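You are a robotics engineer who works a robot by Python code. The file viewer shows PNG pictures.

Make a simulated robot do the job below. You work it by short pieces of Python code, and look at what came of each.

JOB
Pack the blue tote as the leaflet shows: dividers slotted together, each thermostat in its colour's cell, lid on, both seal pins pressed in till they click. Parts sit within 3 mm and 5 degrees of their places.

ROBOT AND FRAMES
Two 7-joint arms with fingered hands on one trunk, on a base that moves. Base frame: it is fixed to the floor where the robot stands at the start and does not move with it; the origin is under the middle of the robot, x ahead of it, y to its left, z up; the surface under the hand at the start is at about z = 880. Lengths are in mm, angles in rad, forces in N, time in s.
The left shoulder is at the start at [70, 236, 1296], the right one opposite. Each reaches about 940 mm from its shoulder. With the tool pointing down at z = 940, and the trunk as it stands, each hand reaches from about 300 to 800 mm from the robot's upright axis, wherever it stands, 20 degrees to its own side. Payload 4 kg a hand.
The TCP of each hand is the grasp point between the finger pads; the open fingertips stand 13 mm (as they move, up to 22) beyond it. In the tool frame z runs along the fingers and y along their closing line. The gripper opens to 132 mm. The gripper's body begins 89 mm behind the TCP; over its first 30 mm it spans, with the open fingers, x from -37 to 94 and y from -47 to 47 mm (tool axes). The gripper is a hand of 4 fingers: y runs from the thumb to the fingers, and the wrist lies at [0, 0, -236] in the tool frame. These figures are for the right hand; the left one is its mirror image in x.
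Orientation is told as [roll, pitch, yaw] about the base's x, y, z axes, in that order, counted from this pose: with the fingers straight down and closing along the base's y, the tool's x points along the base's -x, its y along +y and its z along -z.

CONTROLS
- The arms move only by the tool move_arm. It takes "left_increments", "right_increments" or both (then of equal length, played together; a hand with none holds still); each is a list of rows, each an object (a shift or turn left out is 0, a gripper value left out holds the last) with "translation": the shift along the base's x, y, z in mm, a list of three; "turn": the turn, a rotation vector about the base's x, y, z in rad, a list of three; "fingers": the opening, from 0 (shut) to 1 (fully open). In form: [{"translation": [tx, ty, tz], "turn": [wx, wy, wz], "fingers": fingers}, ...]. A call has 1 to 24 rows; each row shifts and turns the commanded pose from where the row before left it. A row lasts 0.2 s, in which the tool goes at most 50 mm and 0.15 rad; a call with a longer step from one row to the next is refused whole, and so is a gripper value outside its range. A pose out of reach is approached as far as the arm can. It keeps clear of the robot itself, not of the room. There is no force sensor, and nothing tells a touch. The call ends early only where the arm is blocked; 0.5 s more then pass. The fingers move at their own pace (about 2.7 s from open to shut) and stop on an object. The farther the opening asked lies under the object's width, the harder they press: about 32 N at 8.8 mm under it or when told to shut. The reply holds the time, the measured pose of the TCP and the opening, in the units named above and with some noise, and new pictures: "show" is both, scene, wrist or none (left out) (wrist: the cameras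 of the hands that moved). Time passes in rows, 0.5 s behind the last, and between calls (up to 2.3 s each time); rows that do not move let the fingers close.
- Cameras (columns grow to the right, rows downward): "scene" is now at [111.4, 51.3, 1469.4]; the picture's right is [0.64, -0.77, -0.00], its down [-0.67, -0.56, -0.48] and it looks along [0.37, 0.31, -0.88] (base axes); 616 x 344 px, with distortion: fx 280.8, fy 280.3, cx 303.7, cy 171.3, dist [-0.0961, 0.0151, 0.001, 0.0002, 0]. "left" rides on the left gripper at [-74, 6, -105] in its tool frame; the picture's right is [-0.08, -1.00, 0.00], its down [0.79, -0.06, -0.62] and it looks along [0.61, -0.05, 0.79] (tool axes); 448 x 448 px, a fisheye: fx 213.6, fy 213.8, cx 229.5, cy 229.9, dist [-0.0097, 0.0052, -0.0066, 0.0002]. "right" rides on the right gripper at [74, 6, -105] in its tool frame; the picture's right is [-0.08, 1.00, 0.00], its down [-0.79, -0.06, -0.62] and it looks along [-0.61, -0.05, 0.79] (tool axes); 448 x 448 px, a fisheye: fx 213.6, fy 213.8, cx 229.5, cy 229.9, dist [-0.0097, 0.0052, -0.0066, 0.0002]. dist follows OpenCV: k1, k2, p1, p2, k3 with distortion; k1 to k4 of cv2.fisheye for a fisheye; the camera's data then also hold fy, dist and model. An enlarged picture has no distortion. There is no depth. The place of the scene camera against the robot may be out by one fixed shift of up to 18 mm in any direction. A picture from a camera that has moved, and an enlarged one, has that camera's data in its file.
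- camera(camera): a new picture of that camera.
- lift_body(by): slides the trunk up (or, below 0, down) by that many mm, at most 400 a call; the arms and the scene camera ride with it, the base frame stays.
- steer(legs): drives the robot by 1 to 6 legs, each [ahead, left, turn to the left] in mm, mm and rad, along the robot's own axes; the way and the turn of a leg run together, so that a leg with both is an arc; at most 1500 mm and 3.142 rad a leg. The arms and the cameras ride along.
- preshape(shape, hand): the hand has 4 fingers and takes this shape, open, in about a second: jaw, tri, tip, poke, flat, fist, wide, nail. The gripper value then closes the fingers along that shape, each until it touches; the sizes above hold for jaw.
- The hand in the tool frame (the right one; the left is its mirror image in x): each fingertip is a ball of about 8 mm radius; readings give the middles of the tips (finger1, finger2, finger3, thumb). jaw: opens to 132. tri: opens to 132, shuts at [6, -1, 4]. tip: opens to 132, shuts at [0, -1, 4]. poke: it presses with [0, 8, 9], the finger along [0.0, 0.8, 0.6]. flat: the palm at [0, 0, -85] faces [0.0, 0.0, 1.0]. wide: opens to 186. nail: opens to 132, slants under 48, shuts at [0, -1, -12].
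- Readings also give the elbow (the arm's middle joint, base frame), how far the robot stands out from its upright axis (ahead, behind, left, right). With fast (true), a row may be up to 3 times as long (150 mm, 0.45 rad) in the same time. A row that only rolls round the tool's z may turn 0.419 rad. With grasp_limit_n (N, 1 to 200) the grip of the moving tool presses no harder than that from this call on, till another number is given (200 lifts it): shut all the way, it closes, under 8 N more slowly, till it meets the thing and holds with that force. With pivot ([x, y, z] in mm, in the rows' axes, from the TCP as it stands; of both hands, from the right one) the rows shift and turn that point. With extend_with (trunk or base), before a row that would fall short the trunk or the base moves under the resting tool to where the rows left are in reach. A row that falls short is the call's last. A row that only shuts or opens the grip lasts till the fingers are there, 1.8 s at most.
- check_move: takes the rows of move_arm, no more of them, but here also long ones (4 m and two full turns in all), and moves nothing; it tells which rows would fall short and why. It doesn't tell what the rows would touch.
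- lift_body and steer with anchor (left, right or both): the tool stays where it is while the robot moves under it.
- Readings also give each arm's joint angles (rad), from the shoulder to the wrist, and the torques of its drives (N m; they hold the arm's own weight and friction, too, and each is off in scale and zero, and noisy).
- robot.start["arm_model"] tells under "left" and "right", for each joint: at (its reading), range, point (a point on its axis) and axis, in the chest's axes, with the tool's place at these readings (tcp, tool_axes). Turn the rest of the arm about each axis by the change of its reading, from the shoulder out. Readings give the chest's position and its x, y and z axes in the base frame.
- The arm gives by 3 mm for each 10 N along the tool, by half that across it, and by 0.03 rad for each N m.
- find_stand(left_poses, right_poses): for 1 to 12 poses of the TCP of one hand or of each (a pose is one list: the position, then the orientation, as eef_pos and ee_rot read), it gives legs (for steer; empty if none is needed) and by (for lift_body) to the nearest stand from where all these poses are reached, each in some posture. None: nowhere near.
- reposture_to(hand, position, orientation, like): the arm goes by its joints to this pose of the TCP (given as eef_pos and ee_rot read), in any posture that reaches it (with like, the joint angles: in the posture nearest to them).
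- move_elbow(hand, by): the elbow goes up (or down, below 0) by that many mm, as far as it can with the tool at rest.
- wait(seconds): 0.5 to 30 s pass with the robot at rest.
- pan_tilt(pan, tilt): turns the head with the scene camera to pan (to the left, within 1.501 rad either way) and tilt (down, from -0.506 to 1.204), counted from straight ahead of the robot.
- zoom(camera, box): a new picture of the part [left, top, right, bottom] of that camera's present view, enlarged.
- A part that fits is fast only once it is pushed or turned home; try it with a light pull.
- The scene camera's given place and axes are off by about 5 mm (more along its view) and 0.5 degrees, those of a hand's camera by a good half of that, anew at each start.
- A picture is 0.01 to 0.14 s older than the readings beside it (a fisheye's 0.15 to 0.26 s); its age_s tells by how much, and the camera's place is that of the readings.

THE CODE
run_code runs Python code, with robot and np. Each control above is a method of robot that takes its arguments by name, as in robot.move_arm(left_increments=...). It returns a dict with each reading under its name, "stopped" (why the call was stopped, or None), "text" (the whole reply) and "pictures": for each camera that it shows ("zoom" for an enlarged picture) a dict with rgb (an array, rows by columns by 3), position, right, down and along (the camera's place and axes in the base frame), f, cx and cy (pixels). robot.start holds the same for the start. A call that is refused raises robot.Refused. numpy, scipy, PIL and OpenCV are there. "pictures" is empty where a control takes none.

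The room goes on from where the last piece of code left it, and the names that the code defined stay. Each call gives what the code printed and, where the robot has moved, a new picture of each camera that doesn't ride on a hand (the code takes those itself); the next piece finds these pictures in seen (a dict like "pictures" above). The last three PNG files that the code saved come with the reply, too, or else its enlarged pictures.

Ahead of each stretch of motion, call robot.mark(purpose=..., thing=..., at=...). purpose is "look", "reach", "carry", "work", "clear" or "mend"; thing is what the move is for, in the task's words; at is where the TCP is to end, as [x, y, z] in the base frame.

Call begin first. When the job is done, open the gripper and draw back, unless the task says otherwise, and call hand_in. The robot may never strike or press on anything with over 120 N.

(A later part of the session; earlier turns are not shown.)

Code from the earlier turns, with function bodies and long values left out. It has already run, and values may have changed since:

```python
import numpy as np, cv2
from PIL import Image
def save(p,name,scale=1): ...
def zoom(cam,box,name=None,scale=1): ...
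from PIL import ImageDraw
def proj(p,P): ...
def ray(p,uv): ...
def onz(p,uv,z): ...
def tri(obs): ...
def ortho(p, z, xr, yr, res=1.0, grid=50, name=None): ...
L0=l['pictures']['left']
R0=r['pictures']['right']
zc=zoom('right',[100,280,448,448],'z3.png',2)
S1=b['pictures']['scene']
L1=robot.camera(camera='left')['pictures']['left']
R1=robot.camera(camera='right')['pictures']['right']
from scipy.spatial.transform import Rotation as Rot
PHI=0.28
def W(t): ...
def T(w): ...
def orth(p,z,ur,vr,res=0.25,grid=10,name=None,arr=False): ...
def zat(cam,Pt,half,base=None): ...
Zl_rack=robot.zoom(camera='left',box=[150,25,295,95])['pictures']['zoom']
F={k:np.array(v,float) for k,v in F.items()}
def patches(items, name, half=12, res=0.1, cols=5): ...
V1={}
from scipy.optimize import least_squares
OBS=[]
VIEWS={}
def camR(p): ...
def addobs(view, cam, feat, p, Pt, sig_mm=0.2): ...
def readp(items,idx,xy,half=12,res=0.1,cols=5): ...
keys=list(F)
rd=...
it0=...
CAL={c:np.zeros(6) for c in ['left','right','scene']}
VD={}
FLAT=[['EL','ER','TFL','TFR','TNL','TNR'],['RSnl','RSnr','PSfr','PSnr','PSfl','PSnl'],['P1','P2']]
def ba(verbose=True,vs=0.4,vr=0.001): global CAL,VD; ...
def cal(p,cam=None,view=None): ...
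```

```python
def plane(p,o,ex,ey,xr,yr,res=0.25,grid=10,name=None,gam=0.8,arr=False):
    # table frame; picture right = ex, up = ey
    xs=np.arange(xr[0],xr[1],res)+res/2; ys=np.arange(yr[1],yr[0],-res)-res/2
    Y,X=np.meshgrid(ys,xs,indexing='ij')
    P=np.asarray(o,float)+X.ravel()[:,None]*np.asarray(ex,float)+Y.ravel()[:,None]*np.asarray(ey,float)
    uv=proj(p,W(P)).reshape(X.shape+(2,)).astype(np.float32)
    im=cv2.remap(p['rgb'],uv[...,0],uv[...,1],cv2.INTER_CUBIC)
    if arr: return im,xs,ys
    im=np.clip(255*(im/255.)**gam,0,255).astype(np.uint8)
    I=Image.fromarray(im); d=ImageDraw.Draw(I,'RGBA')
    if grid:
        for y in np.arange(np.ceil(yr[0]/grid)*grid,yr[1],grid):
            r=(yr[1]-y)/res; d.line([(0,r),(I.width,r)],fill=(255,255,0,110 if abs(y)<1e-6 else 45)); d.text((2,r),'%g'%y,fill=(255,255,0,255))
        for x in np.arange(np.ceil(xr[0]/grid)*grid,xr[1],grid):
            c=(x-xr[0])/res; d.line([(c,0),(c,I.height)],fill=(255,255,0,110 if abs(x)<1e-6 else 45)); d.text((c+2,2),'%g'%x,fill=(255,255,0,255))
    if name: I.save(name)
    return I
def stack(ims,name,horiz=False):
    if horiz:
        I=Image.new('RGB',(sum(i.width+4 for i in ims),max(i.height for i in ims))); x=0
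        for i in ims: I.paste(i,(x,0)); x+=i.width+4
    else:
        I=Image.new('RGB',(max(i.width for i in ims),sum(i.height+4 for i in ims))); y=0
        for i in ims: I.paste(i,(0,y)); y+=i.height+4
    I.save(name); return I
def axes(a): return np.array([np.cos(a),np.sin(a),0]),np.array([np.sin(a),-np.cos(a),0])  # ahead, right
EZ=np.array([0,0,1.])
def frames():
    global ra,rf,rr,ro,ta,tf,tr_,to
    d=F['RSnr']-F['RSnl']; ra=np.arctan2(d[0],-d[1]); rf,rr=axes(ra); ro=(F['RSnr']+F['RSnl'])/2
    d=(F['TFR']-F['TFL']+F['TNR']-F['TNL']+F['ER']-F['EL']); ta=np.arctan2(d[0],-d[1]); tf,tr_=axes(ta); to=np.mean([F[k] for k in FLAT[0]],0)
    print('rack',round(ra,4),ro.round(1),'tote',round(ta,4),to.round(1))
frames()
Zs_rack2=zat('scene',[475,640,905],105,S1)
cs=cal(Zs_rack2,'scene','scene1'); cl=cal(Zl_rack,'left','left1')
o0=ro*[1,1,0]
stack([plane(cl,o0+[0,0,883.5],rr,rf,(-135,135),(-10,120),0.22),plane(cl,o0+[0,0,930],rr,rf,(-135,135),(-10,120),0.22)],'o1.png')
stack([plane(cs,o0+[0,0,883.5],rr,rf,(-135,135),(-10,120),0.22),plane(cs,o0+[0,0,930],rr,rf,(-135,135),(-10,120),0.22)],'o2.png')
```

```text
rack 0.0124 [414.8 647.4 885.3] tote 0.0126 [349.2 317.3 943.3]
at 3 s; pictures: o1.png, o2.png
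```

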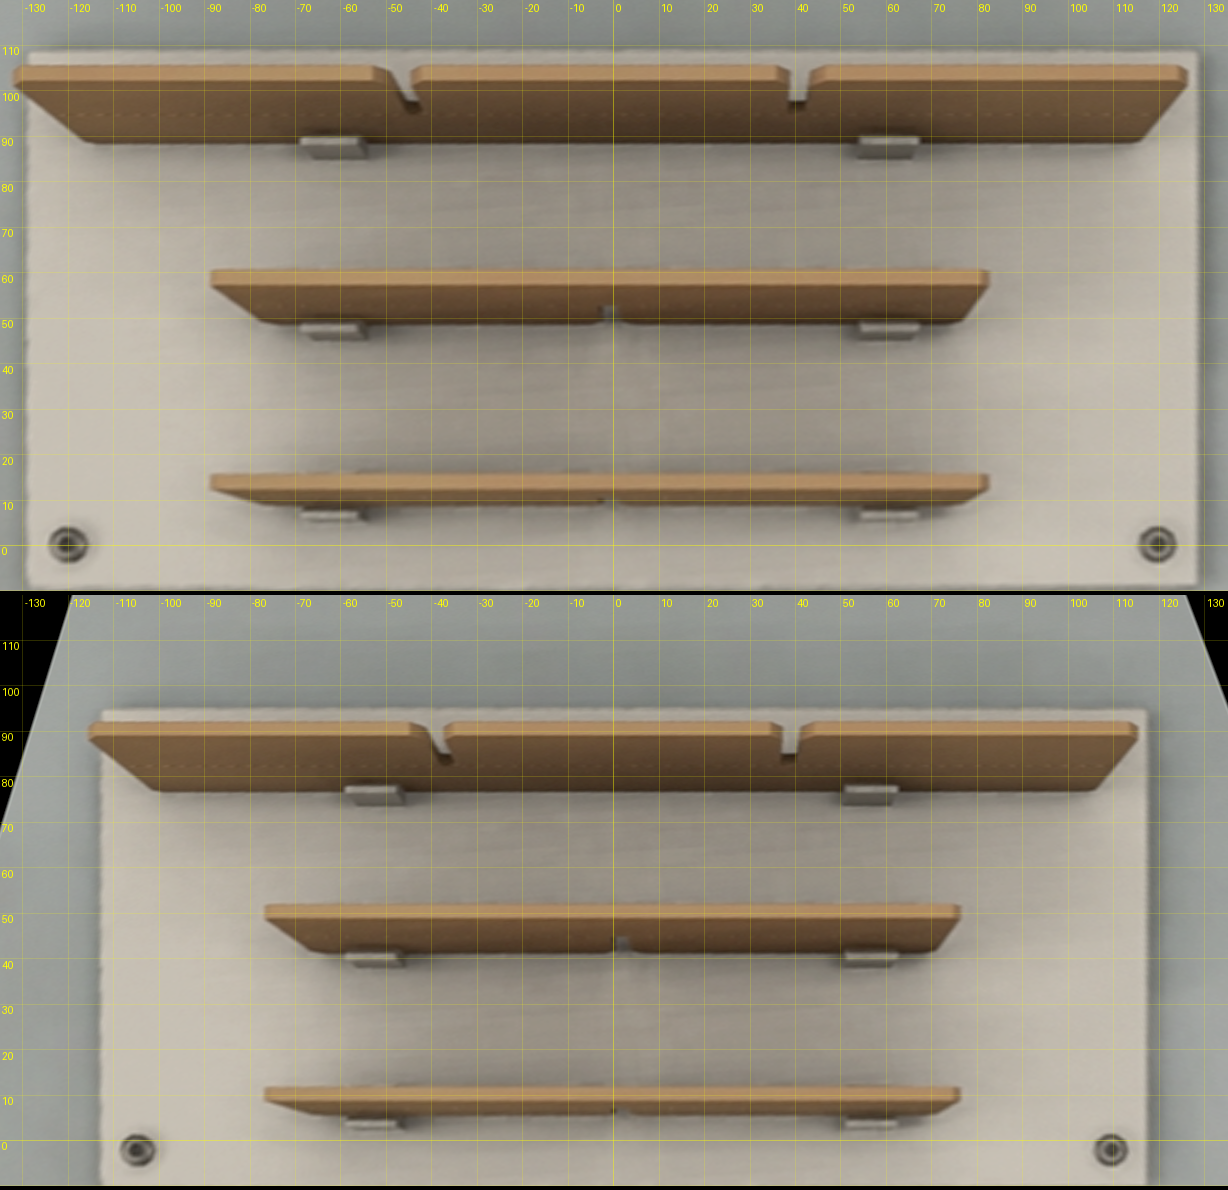

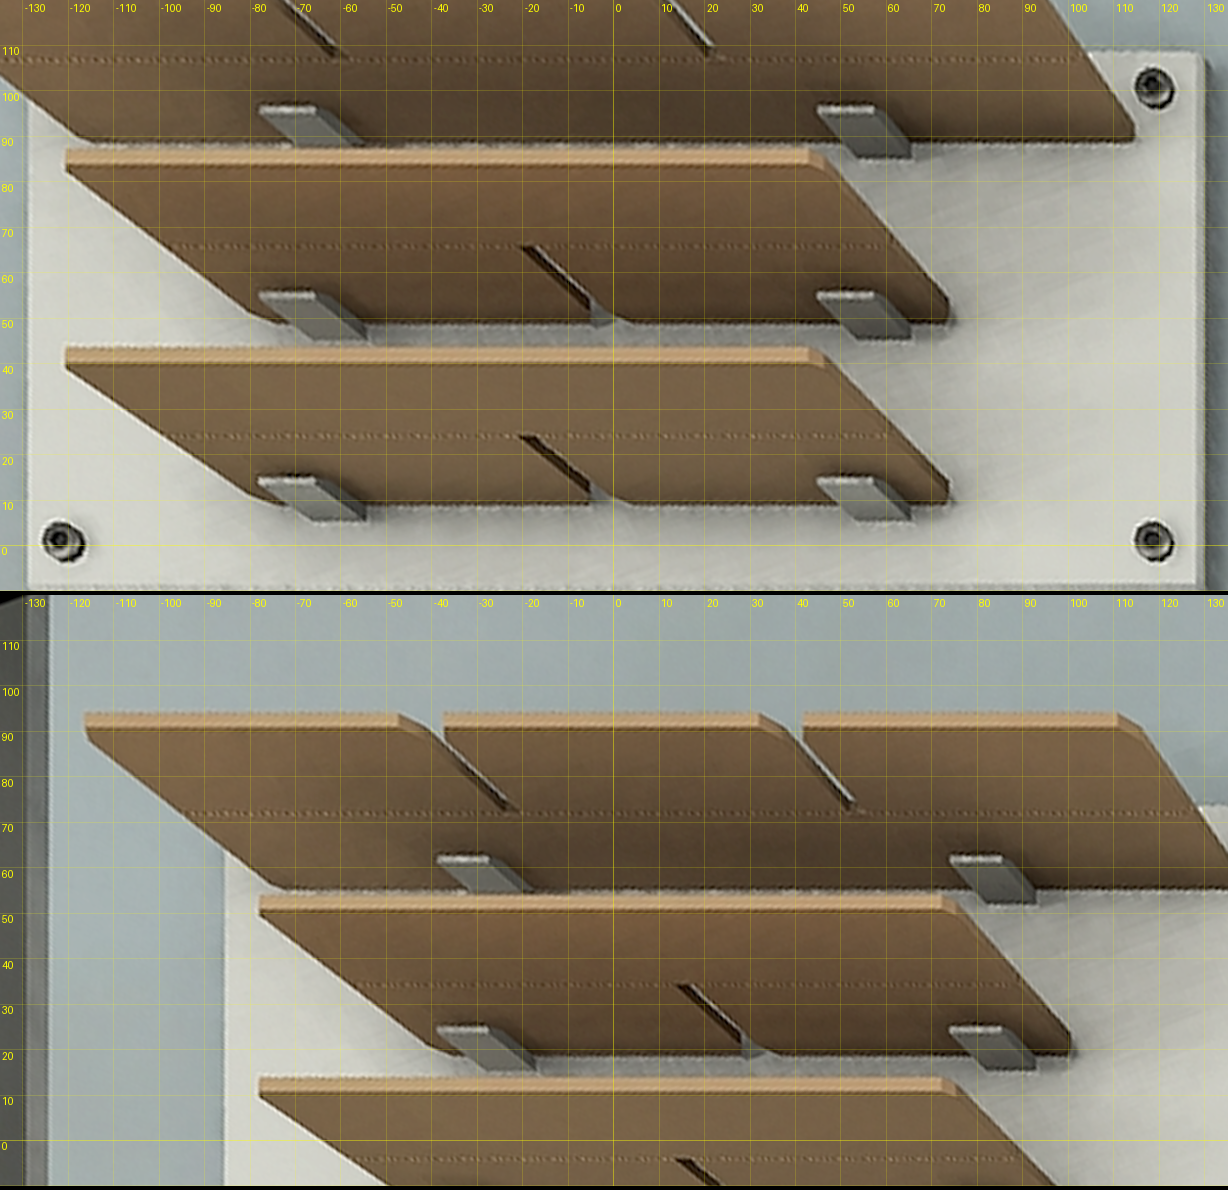

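```python
t0=to*[1,1,0]
Zr_a=zat('right',[349,390,920],100,R1); Zr_b=zat('right',[349,245,920],100,R1)
ca=cal(Zr_a,'right','right1'); cb=cal(Zr_b,'right','right1')
stack([plane(ca,t0+[0,0,883.3],tr_,tf,(-135,0),(-95,95),0.22),plane(cb,t0+[0,0,883.3],tr_,tf,(0,135),(-95,95),0.22)],'o1.png',True)
Zs_a=zat('scene',[430,317,915],55,S1); cs=cal(Zs_a,'scene','scene1')
stack([plane(cs,t0+tf*71.5,tr_,EZ,(-70,70),(875,960),0.12,5)],'o2.png')
def Ryaw(yaw): return yaw
def rows_between(p0,p1,rv,f0=None,f1=None,n=None,step=45,rstep=0.14):
    d=np.asarray(p1,float)-p0; rv=np.asarray(rv,float)
    if n is None: n=max(1,int(np.ceil(max(np.linalg.norm(d)/step,np.linalg.norm(rv)/rstep))))
    rows=[{'translation':(d/n).tolist(),'turn':(rv/n).tolist()} for i in range(n)]
    if f1 is not None:
        for r_ in rows: r_['fingers']=f1
    return rows
cur=robot.camera(camera='left')
print([k for k in cur])
pl=np.array([135.8,679.6,1215.0])
G=ro+rf*90.2; G[2]=925
rows=rows_between(pl,W(G+[0,0,70]),[0,0,np.pi/2+ra])+rows_between(W(G+[0,0,70]),W(G),[0,0,0])
print(robot.check_move(left_increments=rows)['text'])
rows=rows_between(pl,W(G+[0,0,70]),[0,0,-np.pi/2+ra])+rows_between(W(G+[0,0,70]),W(G),[0,0,0])
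print(robot.check_move(left_increments=rows)['text'])
```

```text
['stopped', 'text', 'taken', 'pictures']
every row is in reach
left fingertips at the last pose, as now bent (base frame): [[228.0, 762.0, 922.0], [234.0, 740.0, 922.0], [241.0, 718.0, 922.0], [378.0, 783.0, 923.0]]
left hand would fall short: row 6, 7, 8, 9, 10, 11, 12 (row 6: joint 2, 7 at its end (1 is at the shoulder); short by 10.0 mm and 0.07 rad; another posture of the arm reaches the last pose; with extend_with the robot looks for a place from which the rows are in reach)
left fingertips at the last pose, as now bent (base frame): [[383.0, 761.0, 922.0], [376.0, 783.0, 922.0], [369.0, 805.0, 922.0], [232.0, 739.0, 923.0]]
at 3 s; pictures: scene, o1.png, o2.png
```

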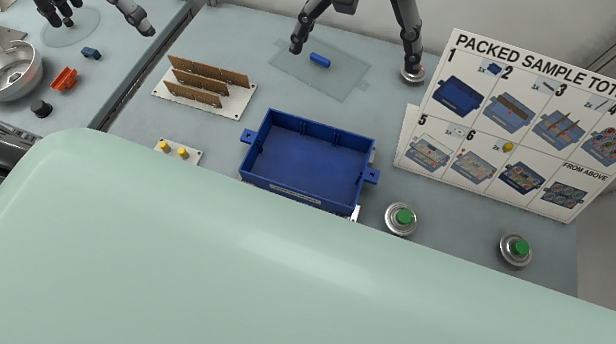

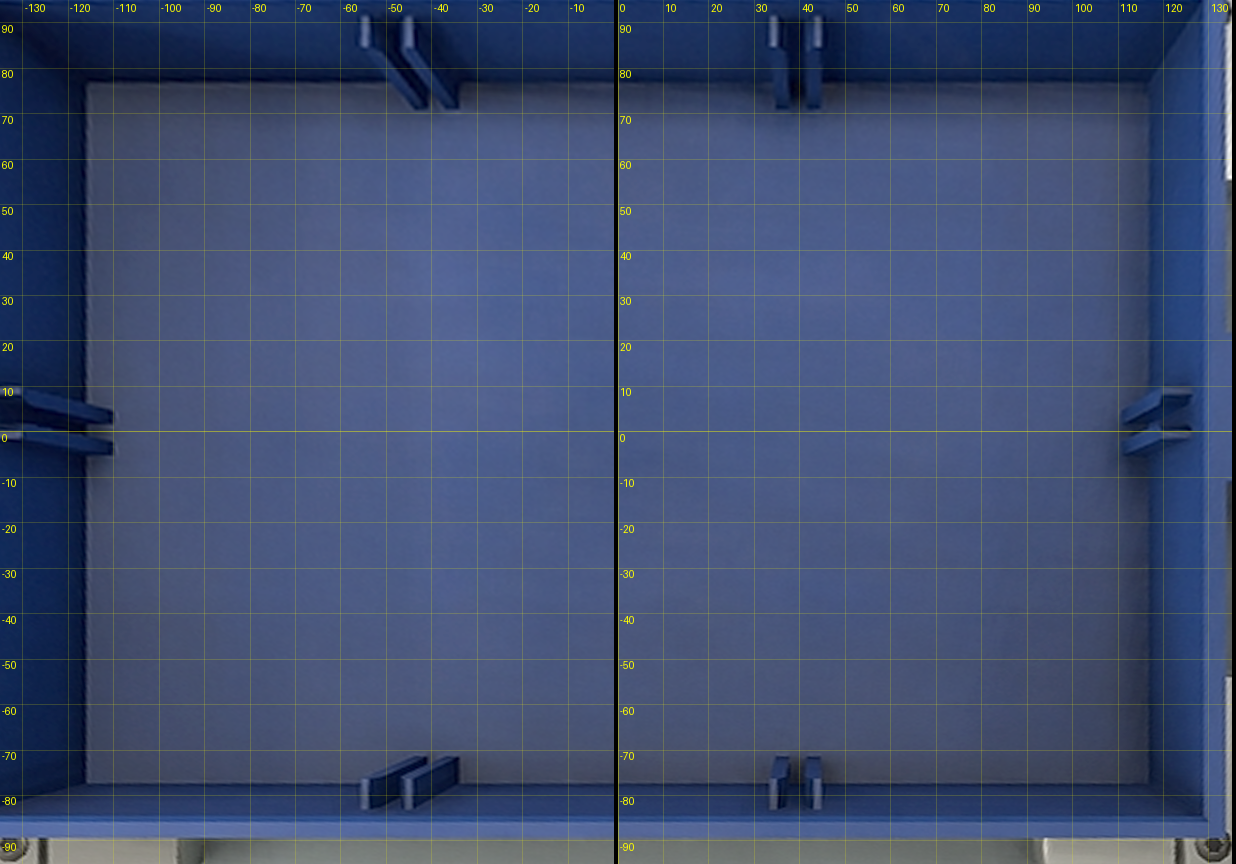

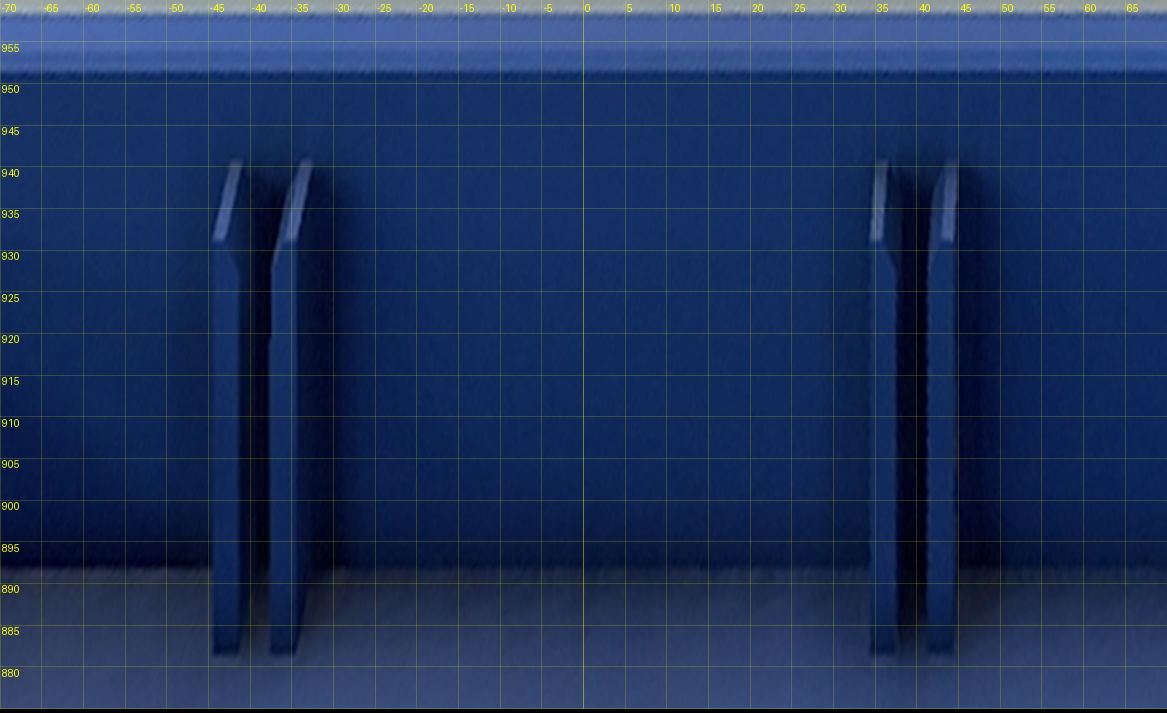

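```python
Zg_s=zat('scene',[310,85,900],55,S1); Zg_r=zat('right',[301,97,900],55,R1); Zg_l=zat('left',[301,97,900],55,L1)
Zg2_s=zat('scene',[330,-160,900],55,S1); Zg2_r=zat('right',[320,-150,900],55,R1)
Zr1_r=zat('right',[690,140,900],55,R1)
ims=[Image.fromarray(z['rgb']) for z in [Zg_s,Zg2_s]]; a=stack(ims,'t.png',True)
ims=[Image.fromarray(z['rgb']).resize((410,410)) for z in [Zg_r,Zg_l,Zr1_r]]; b=stack(ims,'t.png',True)
stack([a,b],'o1.png')
Zlid_s=zat('scene',[665,385,890],115,S1); save(Zlid_s,'o2.png',2)
Zlid_r=zat('right',[655,385,890],150,R1); save(Zlid_r,'o3.png',2)
```

```text
at 3 s; pictures: o1.png, o2.png, o3.png
```

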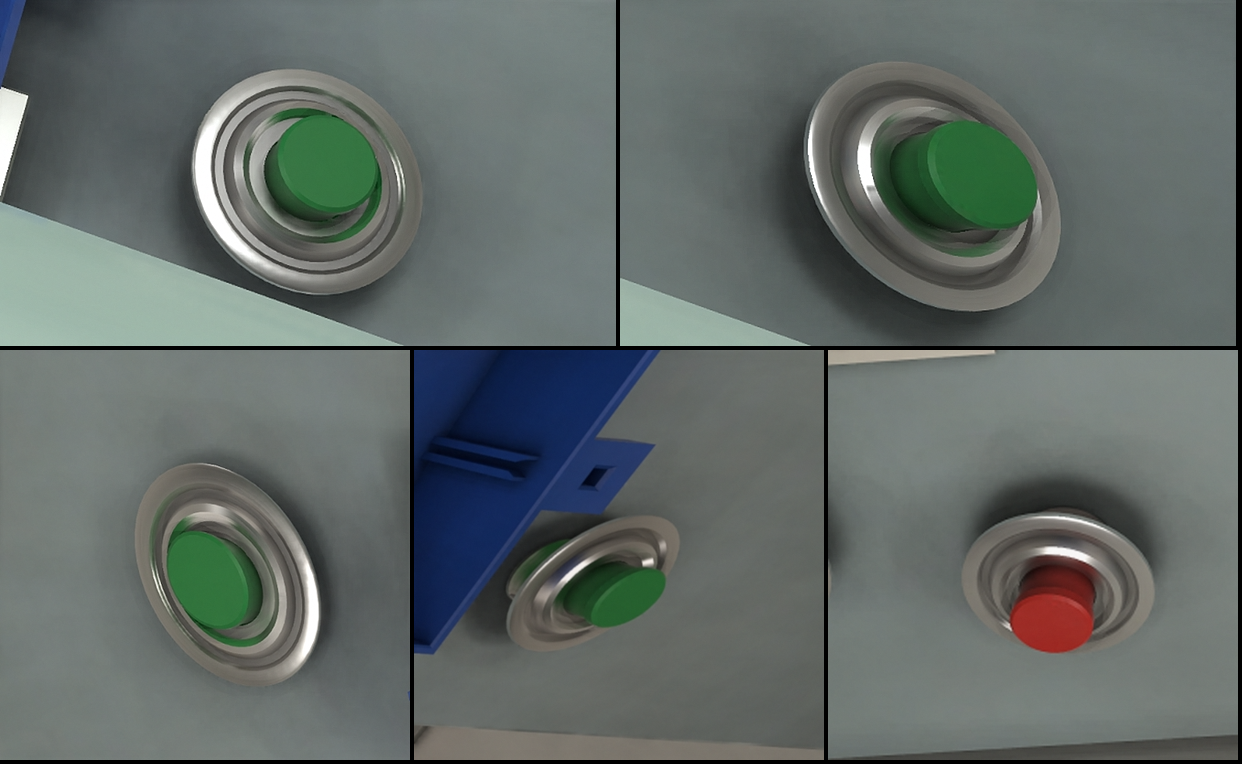

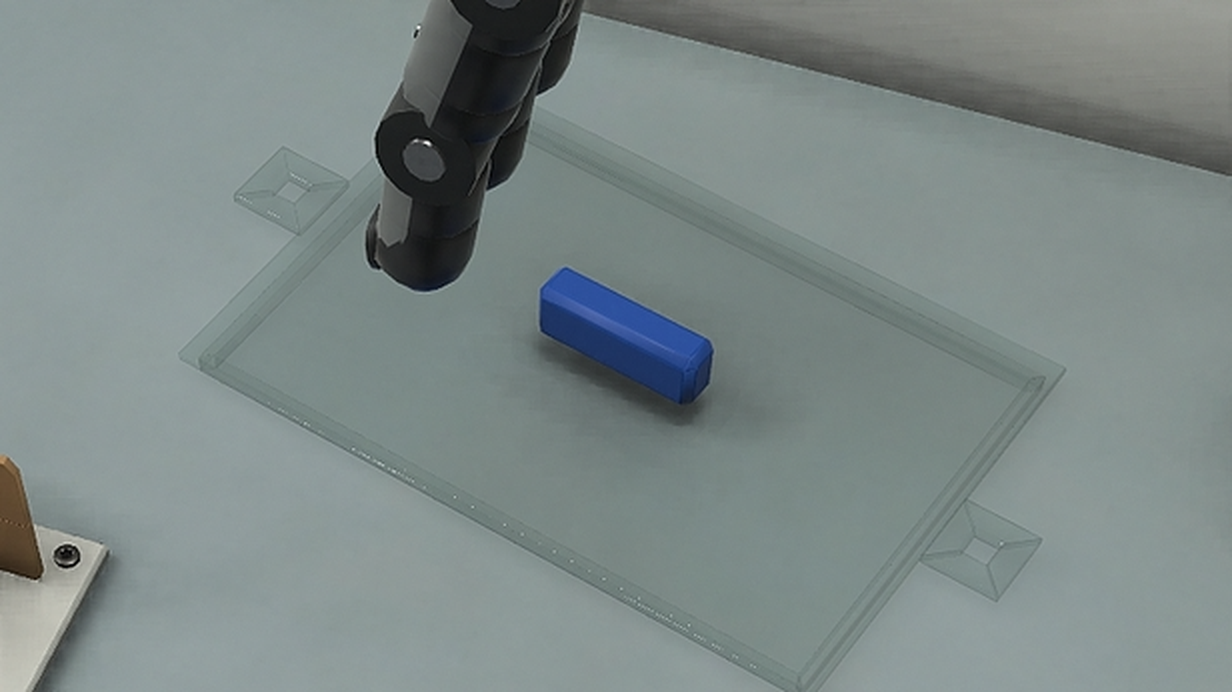

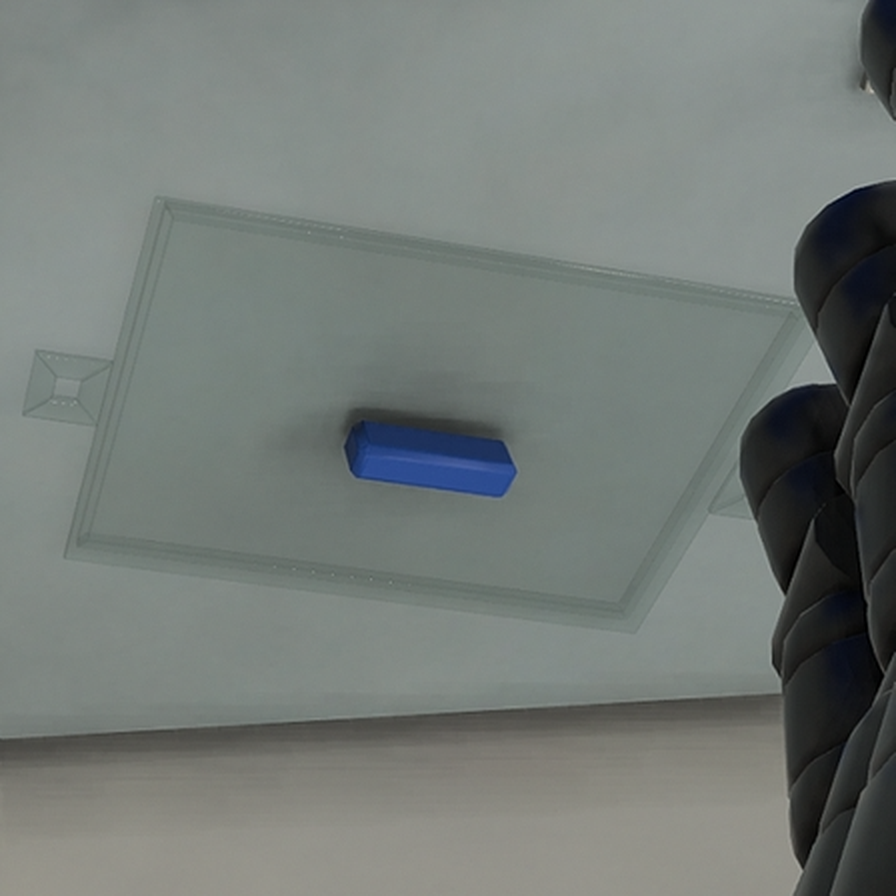

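```python
EU=np.array([1.,0,0]); ER_=np.array([0,-1.,0])
def top(p,c,half,res,grid=10,hy=None,gam=0.8):
    hy=hy or half
    return plane(p,c,ER_,EU,(-half,half),(-hy,hy),res,grid,gam=gam)
pics=[cal(Zg_s,'scene','scene1'),cal(Zg_r,'right','right1'),cal(Zg_l,'left','left1')]
stack([stack([top(p,[301,96,z],45,0.22,5) for p in pics],'t.png',True) for z in (925,903)],'o1.png')
pl_s=cal(Zlid_s,'scene','scene1'); pl_r=cal(Zlid_r,'right','right1')
top(pl_s,[655,385,887],160,0.28,10,115,1).save('o2.png'); top(pl_r,[655,385,887],160,0.28,10,115,1).save('o3.png')
```

```text
at 3 s; pictures: o1.png, o2.png, o3.png
```

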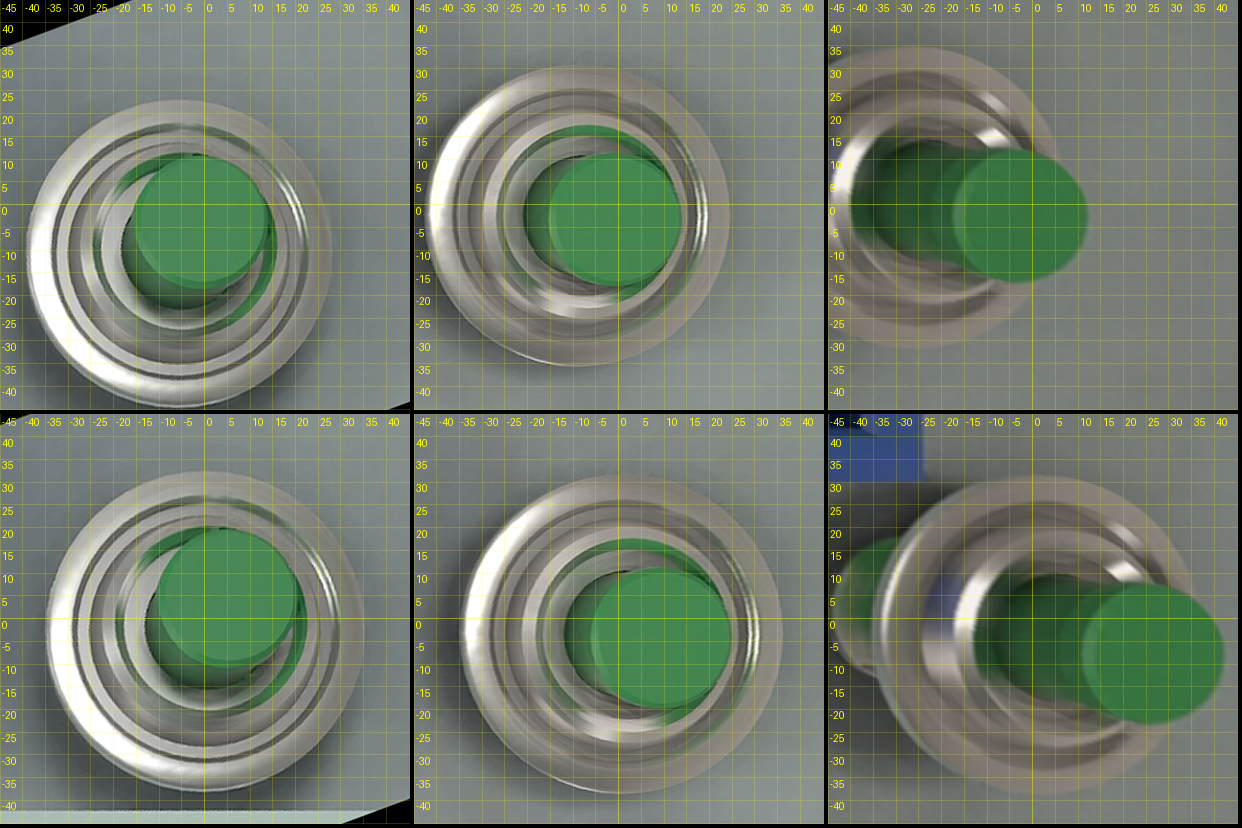

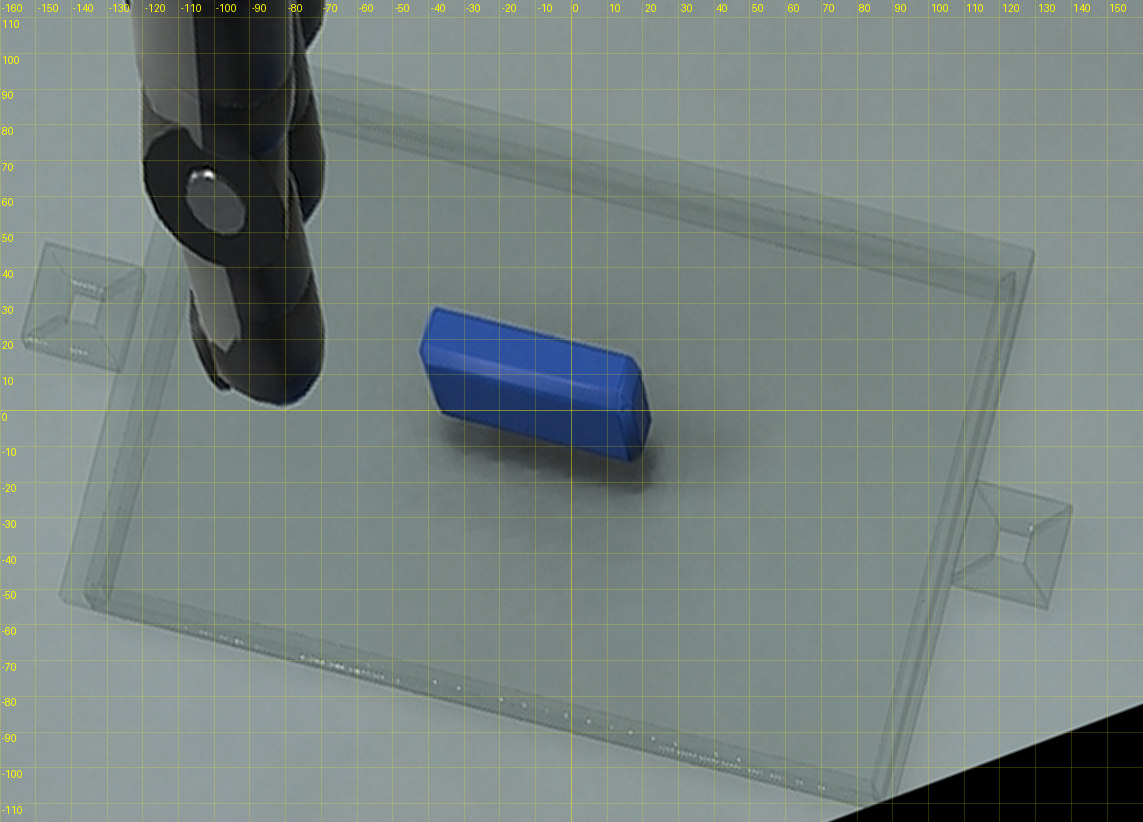

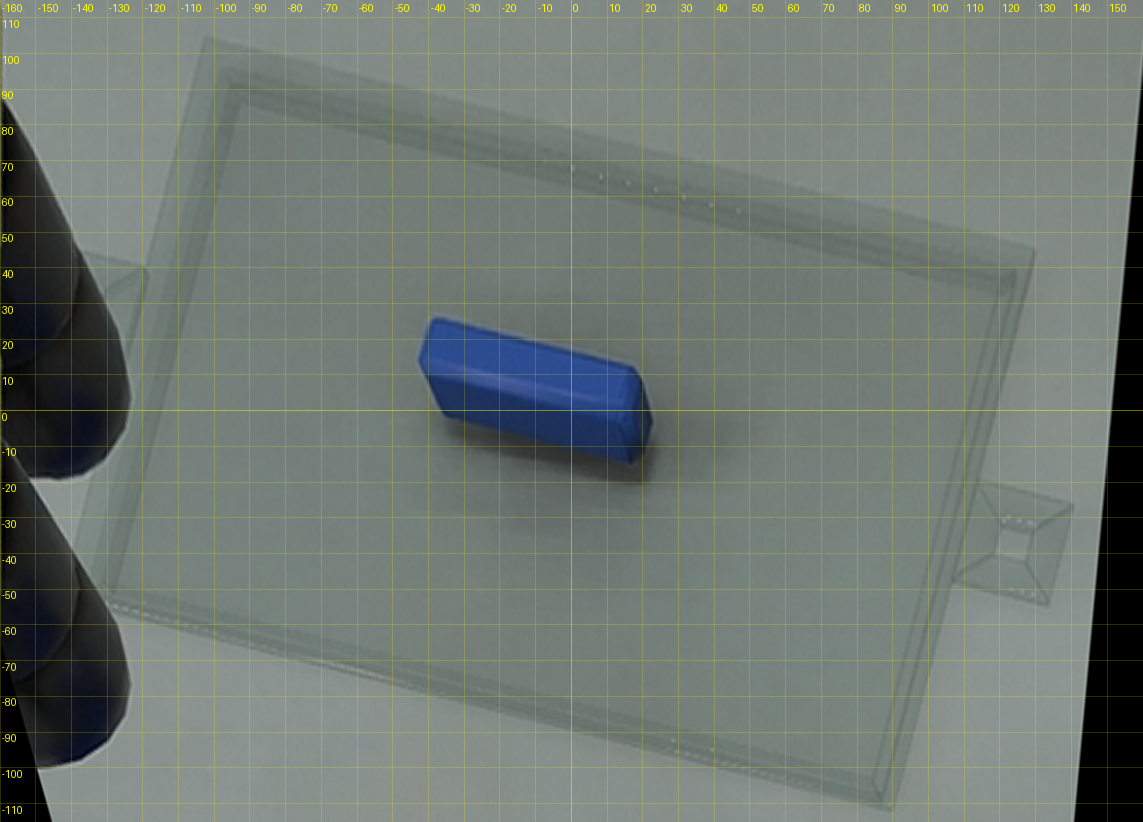

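```python
R0m=np.diag([-1.,1,-1])
LAST={}
def upd(res):
    for h in ('left','right'):
        if h+'_eef_pos' in res:
            LAST[h]=(np.array(res[h+'_eef_pos'],float),Rot.from_euler('xyz',res[h+'_ee_rot']))
    if 'left_eef_pos' in res: LAST['res']=res
    return res
def ori(yaw,tilt=(0,0,0)):
    # yaw in the table frame; tilt: rotation vector in table axes applied after it
    return Rot.from_rotvec(W(tilt))*Rot.from_euler('z',PHI+yaw)
def show(res,hands=('left','right')):
    print('t',res['clock'],'stopped',res['stopped'])
    for h in hands:
        p,R=LAST[h]; e=(Rot.from_euler('z',-PHI)*R).as_euler('xyz')
        print(h,T(p).round(1),e.round(4),'open',res[h+'_opening'],'q',np.round(res[h+'_joint angles'],2),'elb',T(res[h+'_elbow']).round(0))
        print('   tips',res[h+'_fingertips'],'tq',res[h+'_joint torques'])
    print('base',res['robot x, y, heading'],'chest',res['chest position'])
def path(hand,wps,n=None,vmax=42,wmax=0.13,blend=25,fingers=None,start=None,ease=(2.0,3.0),fing_from=0):
    # wps: list of (table pos, Rotation or None); smooth rows from the present pose
    p0,Ra=start if start is not None else LAST[hand]
    P=[p0]+[W(w[0]) for w in wps]; Rs=[Ra]
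    for w in wps: Rs.append(w[1] if len(w)>1 and w[1] is not None else Rs[-1])
    rv=[(R*Ra.inv()).as_rotvec() for R in Rs]
    K=vmax/wmax
    X=np.array([np.r_[p,K*r] for p,r in zip(P,rv)])
    nrm=lambda D: np.maximum(np.linalg.norm(D[...,:3],axis=-1),np.linalg.norm(D[...,3:],axis=-1))
    L=nrm(np.diff(X,axis=0)); pts=[X[0]]
    for i in range(1,len(X)-1):
        b=blend[i-1] if isinstance(blend,(list,tuple)) else blend
        a=X[i]+(X[i-1]-X[i])*min(0.5,b/max(L[i-1],1e-6)); c=X[i]+(X[i+1]-X[i])*min(0.5,b/max(L[i],1e-6))
        for t in np.linspace(0,1,12): pts.append((1-t)**2*a+2*t*(1-t)*X[i]+t*t*c)
    pts.append(X[-1]); pts=np.array(pts)
    s=np.r_[0,np.cumsum(nrm(np.diff(pts,axis=0)))]; S=s[-1]
    def prof(n):
        k=np.arange(n); w=np.minimum(1,np.minimum((k+1)/ease[0],(n-k)/ease[1])); return w/w.sum()
    if n is None:
        n=1
        while prof(n).max()*S>vmax: n+=1
    ss=np.r_[0,np.cumsum(prof(n))]*S
    Y=np.stack([np.interp(ss,s,pts[:,j]) for j in range(6)],1)
    rows=[]
    for i in range(n):
        r_={'translation':(Y[i+1,:3]-Y[i,:3]).tolist(),'turn':(Rot.from_rotvec(Y[i+1,3:]/K)*Rot.from_rotvec(Y[i,3:]/K).inv()).as_rotvec().tolist()}
        if fingers is not None and i>=fing_from: r_['fingers']=float(fingers)
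        rows.append(r_)
    return rows
def mv(left=None,right=None,quiet=False,**kw):
    if left is not None and right is not None:
        n=max(len(left),len(right)); left=left+[{}]*(n-len(left)); right=right+[{}]*(n-len(right))
    a={}
    if left is not None: a['left_increments']=left
    if right is not None: a['right_increments']=right
    res=upd(robot.move_arm(**a,**kw))
    if not quiet: show(res,[h for h,x in (('left',left),('right',right)) if x is not None])
    return res
LAST['left']=(np.array([135.8,679.6,1215.0]),Rot.from_euler('xyz',[-0.001,0.001,0.279]))
LAST['right']=(np.array([298.1,368.2,1200.6]),Rot.from_euler('xyz',[-0.003,0.001,0.28]))
GL=ro+rf*90.2; GL[2]=985
rl=path('left',[(GL+[0,0,60],ori(ra+np.pi/2-0.15)),(GL,ori(ra+np.pi/2))],fingers=24/132)
rr_=path('right',[([298,70,1080],ori(np.pi/2))],n=len(rl))
print(len(rl),robot.check_move(left_increments=rl,right_increments=rr_)['text'])
```

```text
14 right hand would fall short: row 13, 14 (row 13: joint 4, 5 at its end (1 is at the shoulder); short by 6.0 mm and 0.035 rad; the last pose is in reach with the trunk moved by -50.0 mm; with extend_with the robot looks for a place from which the rows are in reach)
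left fingertips at the last pose, as now bent (base frame): [[228.0, 762.0, 981.0], [234.0, 740.0, 981.0], [241.0, 718.0, 981.0], [378.0, 784.0, 982.0]]
right fingertips at the last pose, as now bent (base frame): [[202.0, 105.0, 1076.0], [196.0, 128.0, 1076.0], [189.0, 150.0, 1076.0], [339.0, 169.0, 1077.0]]
at 3 s; pictures: scene
```

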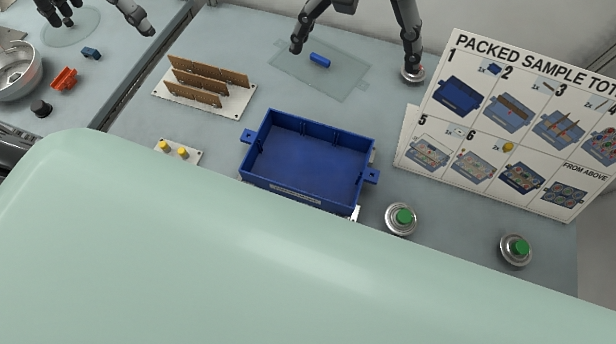

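```python
def chk(hand,wps,start=None):
    p,R=start or LAST[hand]; rows=[]
    for w in wps:
        q=W(w[0]); R2=w[1] if len(w)>1 and w[1] is not None else R
        rows.append({'translation':(q-p).tolist(),'turn':(R2*R.inv()).as_rotvec().tolist()}); p,R=q,R2
    return robot.check_move(**{hand+'_increments':rows})['text'].split('\n')[0]
for yaw in (0,np.pi/4,np.pi/2,3*np.pi/4):
    o=ori(yaw)
    print('yaw',round(yaw,2))
    print(' g1',chk('right',[([340,90,1040],o),([298,95,1000],),([298,95,917],),([298,95,1000],),([310,317,1000],),([310,317,920],),([310,317,1000],),([310,396,1000],),([310,396,920],),([310,396,1000],),([310,238,1000],),([310,238,920],)]))
    print(' g2',chk('right',[([340,90,1040],o),([320,-150,1000],),([320,-150,917],)]))
    print(' red',chk('right',[([400,280,1100],o),([690,240,1050],),([690,140,1000],),([690,140,917],),([690,140,1000],),([685,30,1000],),([685,30,917],),([685,30,1000],),([690,-190,1000],),([690,-190,917],)]))
```

```text
yaw 0
 g1 every row is in reach
 g2 every row is in reach
 red right hand would fall short: row 2, 3, 4 (row 2: the arm would meet the robot's body; short by 38.0 mm and 0.0 rad; another posture of the arm reaches the last pose; with extend_with the robot looks for a place from which the rows are in reach)
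yaw 0.79
 g1 every row is in reach
 g2 every row is in reach
 red right hand would fall short: row 2, 3 (row 2: the arm would meet the robot's body; short by 40.0 mm and 0.0 rad; another posture of the arm reaches the last pose; with extend_with the robot looks for a place from which the rows are in reach)
yaw 1.57
 g1 right hand would fall short: row 8 (row 8: the arm would meet the robot's body; short by 18.0 mm and 0.0 rad; another posture of the arm reaches the last pose; with extend_with the robot looks for a place from which the rows are in reach)
 g2 every row is in reach
 red right hand would fall short: row 2, 3 (row 2: joint 2, 3 at its end (1 is at the shoulder); short by 37.0 mm and 0.0 rad; another posture of the arm reaches the last pose; with extend_with the robot looks for a place from which the rows are in reach)
yaw 2.36
 g1 right hand would fall short: row 8 (row 8: the arm would meet the robot's body; short by 19.0 mm and 0.0 rad; another posture of the arm reaches the last pose; with extend_with the robot looks for a place from which the rows are in reach)
 g2 every row is in reach
 red right hand would fall short: row 2, 3, 4 (row 2: the arm would meet the robot's body; short by 41.0 mm and 0.0 rad; another posture of the arm reaches the last pose; with extend_with the robot looks for a place from which the rows are in reach)
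at 3 s; pictures: scene
```

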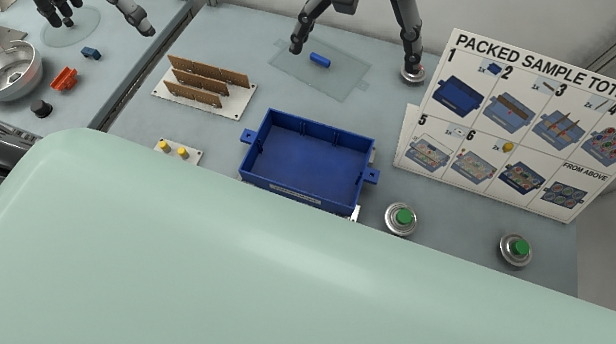

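```python
o=ori(np.pi/2)
print('long',chk('left',[([505,648,1000],o),([505,648,926],),([505,648,1010],),([349,317,1010],),([349,317,926],),([349,317,1000],),([465,648,1000],),([465,648,926],),([465,648,1010],),([349,278,1010],ori(0)),([349,278,926],)]))
print('short180',chk('left',[([505,648,1000],o),([465,648,926],),([465,648,1010],),([349,278,1010],ori(np.pi-0.01)),([349,278,926],)]))
print('lid',chk('left',[([349,356,1000],o),([650,390,980],ori(np.pi/2-0.24)),([650,390,902],),([650,390,980],),([349,317,1000],o),([349,317,960],)]))
for yaw in (0,np.pi/4,np.pi/2):
    print('pins',yaw,chk('left',[([349,317,1000],ori(np.pi/2)),([275,591,980],ori(yaw)),([275,591,908],),([275,591,1000],),([347,452,1000],),([347,452,955],),([347,452,1000],),([275,641,980],),([275,641,908],),([275,641,1020],),([351,182,1020],),([351,182,955],)]))
```

```text
long left hand would fall short: row 4, 5, 6, 7, 10, 11 (row 4: the arm would meet the other arm; short by 83.0 mm and 0.0 rad; the last pose is in reach with the trunk moved by 100.0 mm; with extend_with the robot looks for a place from which the rows are in reach)
short180 left hand would fall short: row 4, 5 (row 4: the arm would meet the other arm; short by 123.0 mm and 0.489 rad; the last pose is in reach with the trunk moved by 100.0 mm; with extend_with the robot looks for a place from which the rows are in reach)
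lid left hand would fall short: row 1, 2, 3, 4, 5, 6 (row 1: the arm would meet the other arm; short by 40.0 mm and 0.175 rad; the last pose is in reach with the trunk moved by 150.0 mm; with extend_with the robot looks for a place from which the rows are in reach)
pins 0 left hand would fall short: row 1, 2, 3, 4, 5, 11, 12 (row 1: the arm would meet the other arm; short by 76.0 mm and 0.314 rad; the last pose is in reach with the trunk moved by 150.0 mm; with extend_with the robot looks for a place from which the rows are in reach)
pins 0.7853981633974483 left hand would fall short: row 1, 2, 3, 4, 5, 11, 12 (row 1: the arm would meet the other arm; short by 76.0 mm and 0.314 rad; the last pose is in reach with the trunk moved by 150.0 mm; with extend_with the robot looks for a place from which the rows are in reach)
pins 1.5707963267948966 left hand would fall short: row 1, 2, 3, 4, 5, 11, 12 (row 1: the arm would meet the other arm; short by 76.0 mm and 0.314 rad; the last pose is in reach with the trunk moved by 150.0 mm; with extend_with the robot looks for a place from which the rows are in reach)
at 3 s; pictures: scene
```

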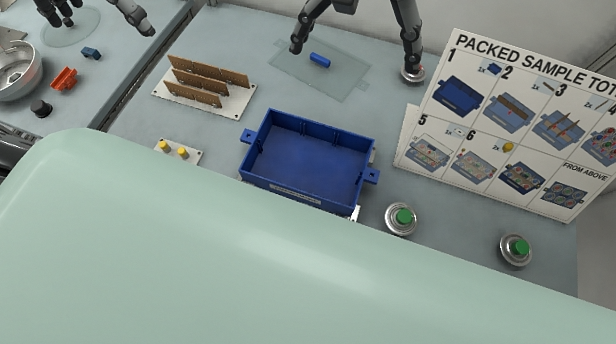

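```python
HR=np.array([345,75,1040.])
rr_=path('right',[(HR+[25,40,100],ori(np.pi/4)),(HR,ori(np.pi/2))],n=len(rl),blend=80)
t=robot.check_move(left_increments=rl,right_increments=rr_)['text']; print(t)
if t.startswith('every'):
    robot.mark(purpose='reach',thing='long divider',at=W(GL-[0,0,59]).tolist())
    res=mv(rl,rr_)
    L2=robot.camera(camera='left')['pictures']['left']; R2=robot.camera(camera='right')['pictures']['right']; S2=robot.camera(camera='scene')['pictures']['scene']
    save(L2,'l.png',2); save(R2,'r.png',2)
```

```text
every row is in reach
left fingertips at the last pose, as now bent (base frame): [[228.0, 762.0, 981.0], [234.0, 740.0, 981.0], [241.0, 718.0, 981.0], [378.0, 784.0, 982.0]]
right fingertips at the last pose, as now bent (base frame): [[246.0, 123.0, 1035.0], [239.0, 145.0, 1035.0], [233.0, 167.0, 1035.0], [383.0, 187.0, 1036.0]]
t 7.4 stopped None
left [503.9 647.  986.8] [0.000e+00 1.000e-03 1.587e+00] open 24.6 q [-0.8   2.29  0.35  1.69 -0.93  0.4  -0.88] elb [ 247.  688. 1439.]
   tips [[-23.0, 20.1, 5.0], [0.2, 20.3, 5.4], [23.1, 20.0, 5.1], [-0.1, -21.8, 3.1]] tq [16.06, 7.13, 5.8, -4.81, -0.09, 0.29, -0.02]
right [ 344.5   73.9 1041.1] [-0.     0.002  1.574] open 132.2 q [ 2.26  0.5  -2.11  2.4  -1.01  0.28  0.25] elb [ 309. -180. 1489.]
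   tips [[23.5, 74.3, 4.3], [-0.5, 74.1, 5.1], [-23.0, 73.6, 5.1], [0.5, -74.5, 4.2]] tq [13.85, 0.21, 5.7, -2.06, -0.05, 0.02, -0.22]
base [-71.2, 181.0, 0.28] chest [-65.8, 188.1, 1295.5]
at 7 s; pictures: scene, l.png, r.png
```

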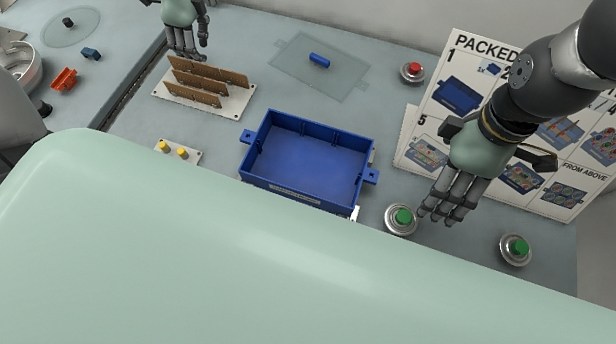

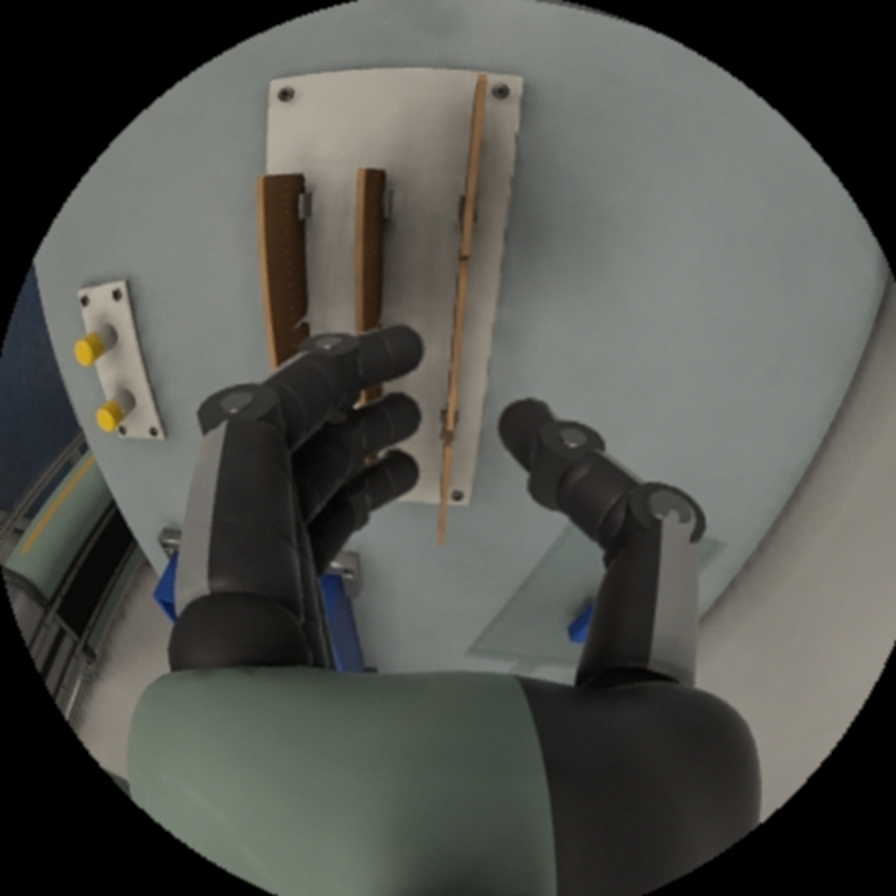

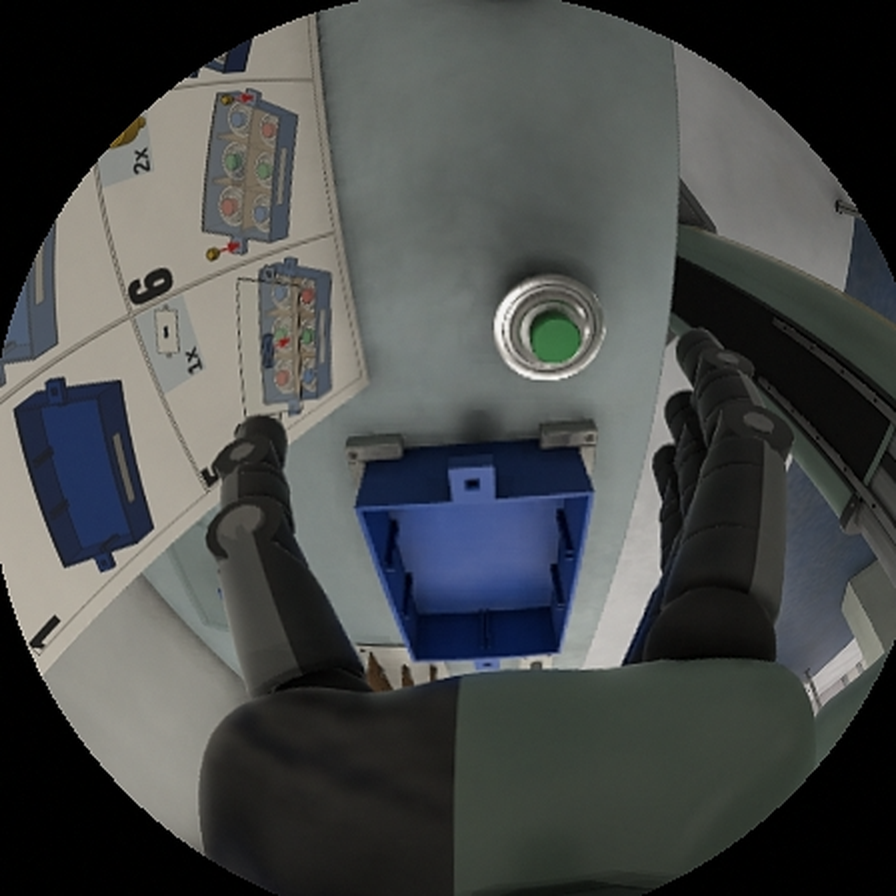

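```python
def toolR(R): return R.as_matrix()@R0m
def toolplane(p,hand,x0,yr,zr,res=0.2,grid=10,pose=None):
    pos,R=pose or LAST[hand]; M=toolR(R)
    return plane(p,T(pos+M[:,0]*x0),T(M[:,1]),T(-M[:,2]),yr,zr,res,grid,gam=0.6)
Zf=robot.zoom(camera='left',box=[90,140,370,330])['pictures']['zoom']; Zf['cam']='left'
a=toolplane(cal(Zf),'left',-23,(-10,100),(-25,80)); b=toolplane(cal(Zf),'left',0,(-100,10),(-25,80))
stack([b,a],'o1.png',True)
F['RSfr']=ro+rf*100+rr*119.6; F['RSfl']=ro+rf*100-rr*119.6; FLAT[1]+=['RSfr','RSfl']
def grab(cam,base,ks,half=None):
    it=[]
    for k in ks:
        d=np.linalg.norm(W(F[k])-base['position'])
        z=cal(zat(cam,F[k],half or max(22,d*0.1),cal(base,cam))); it.append((cam[0]+' '+k,z,F[k].copy()))
    return it
itA=grab('left',L2,['RSnl','RSfl','RSfr','PSfl','PSnl','PSfr','P1','P2'])+grab('right',R2,['ER','EL','TFR','TNR','TFL','TNL'])+grab('scene',S2,['RSfr'])
patches(itA,'p.png',half=12)
```

```text
at 7 s; pictures: o1.png, p.png
```

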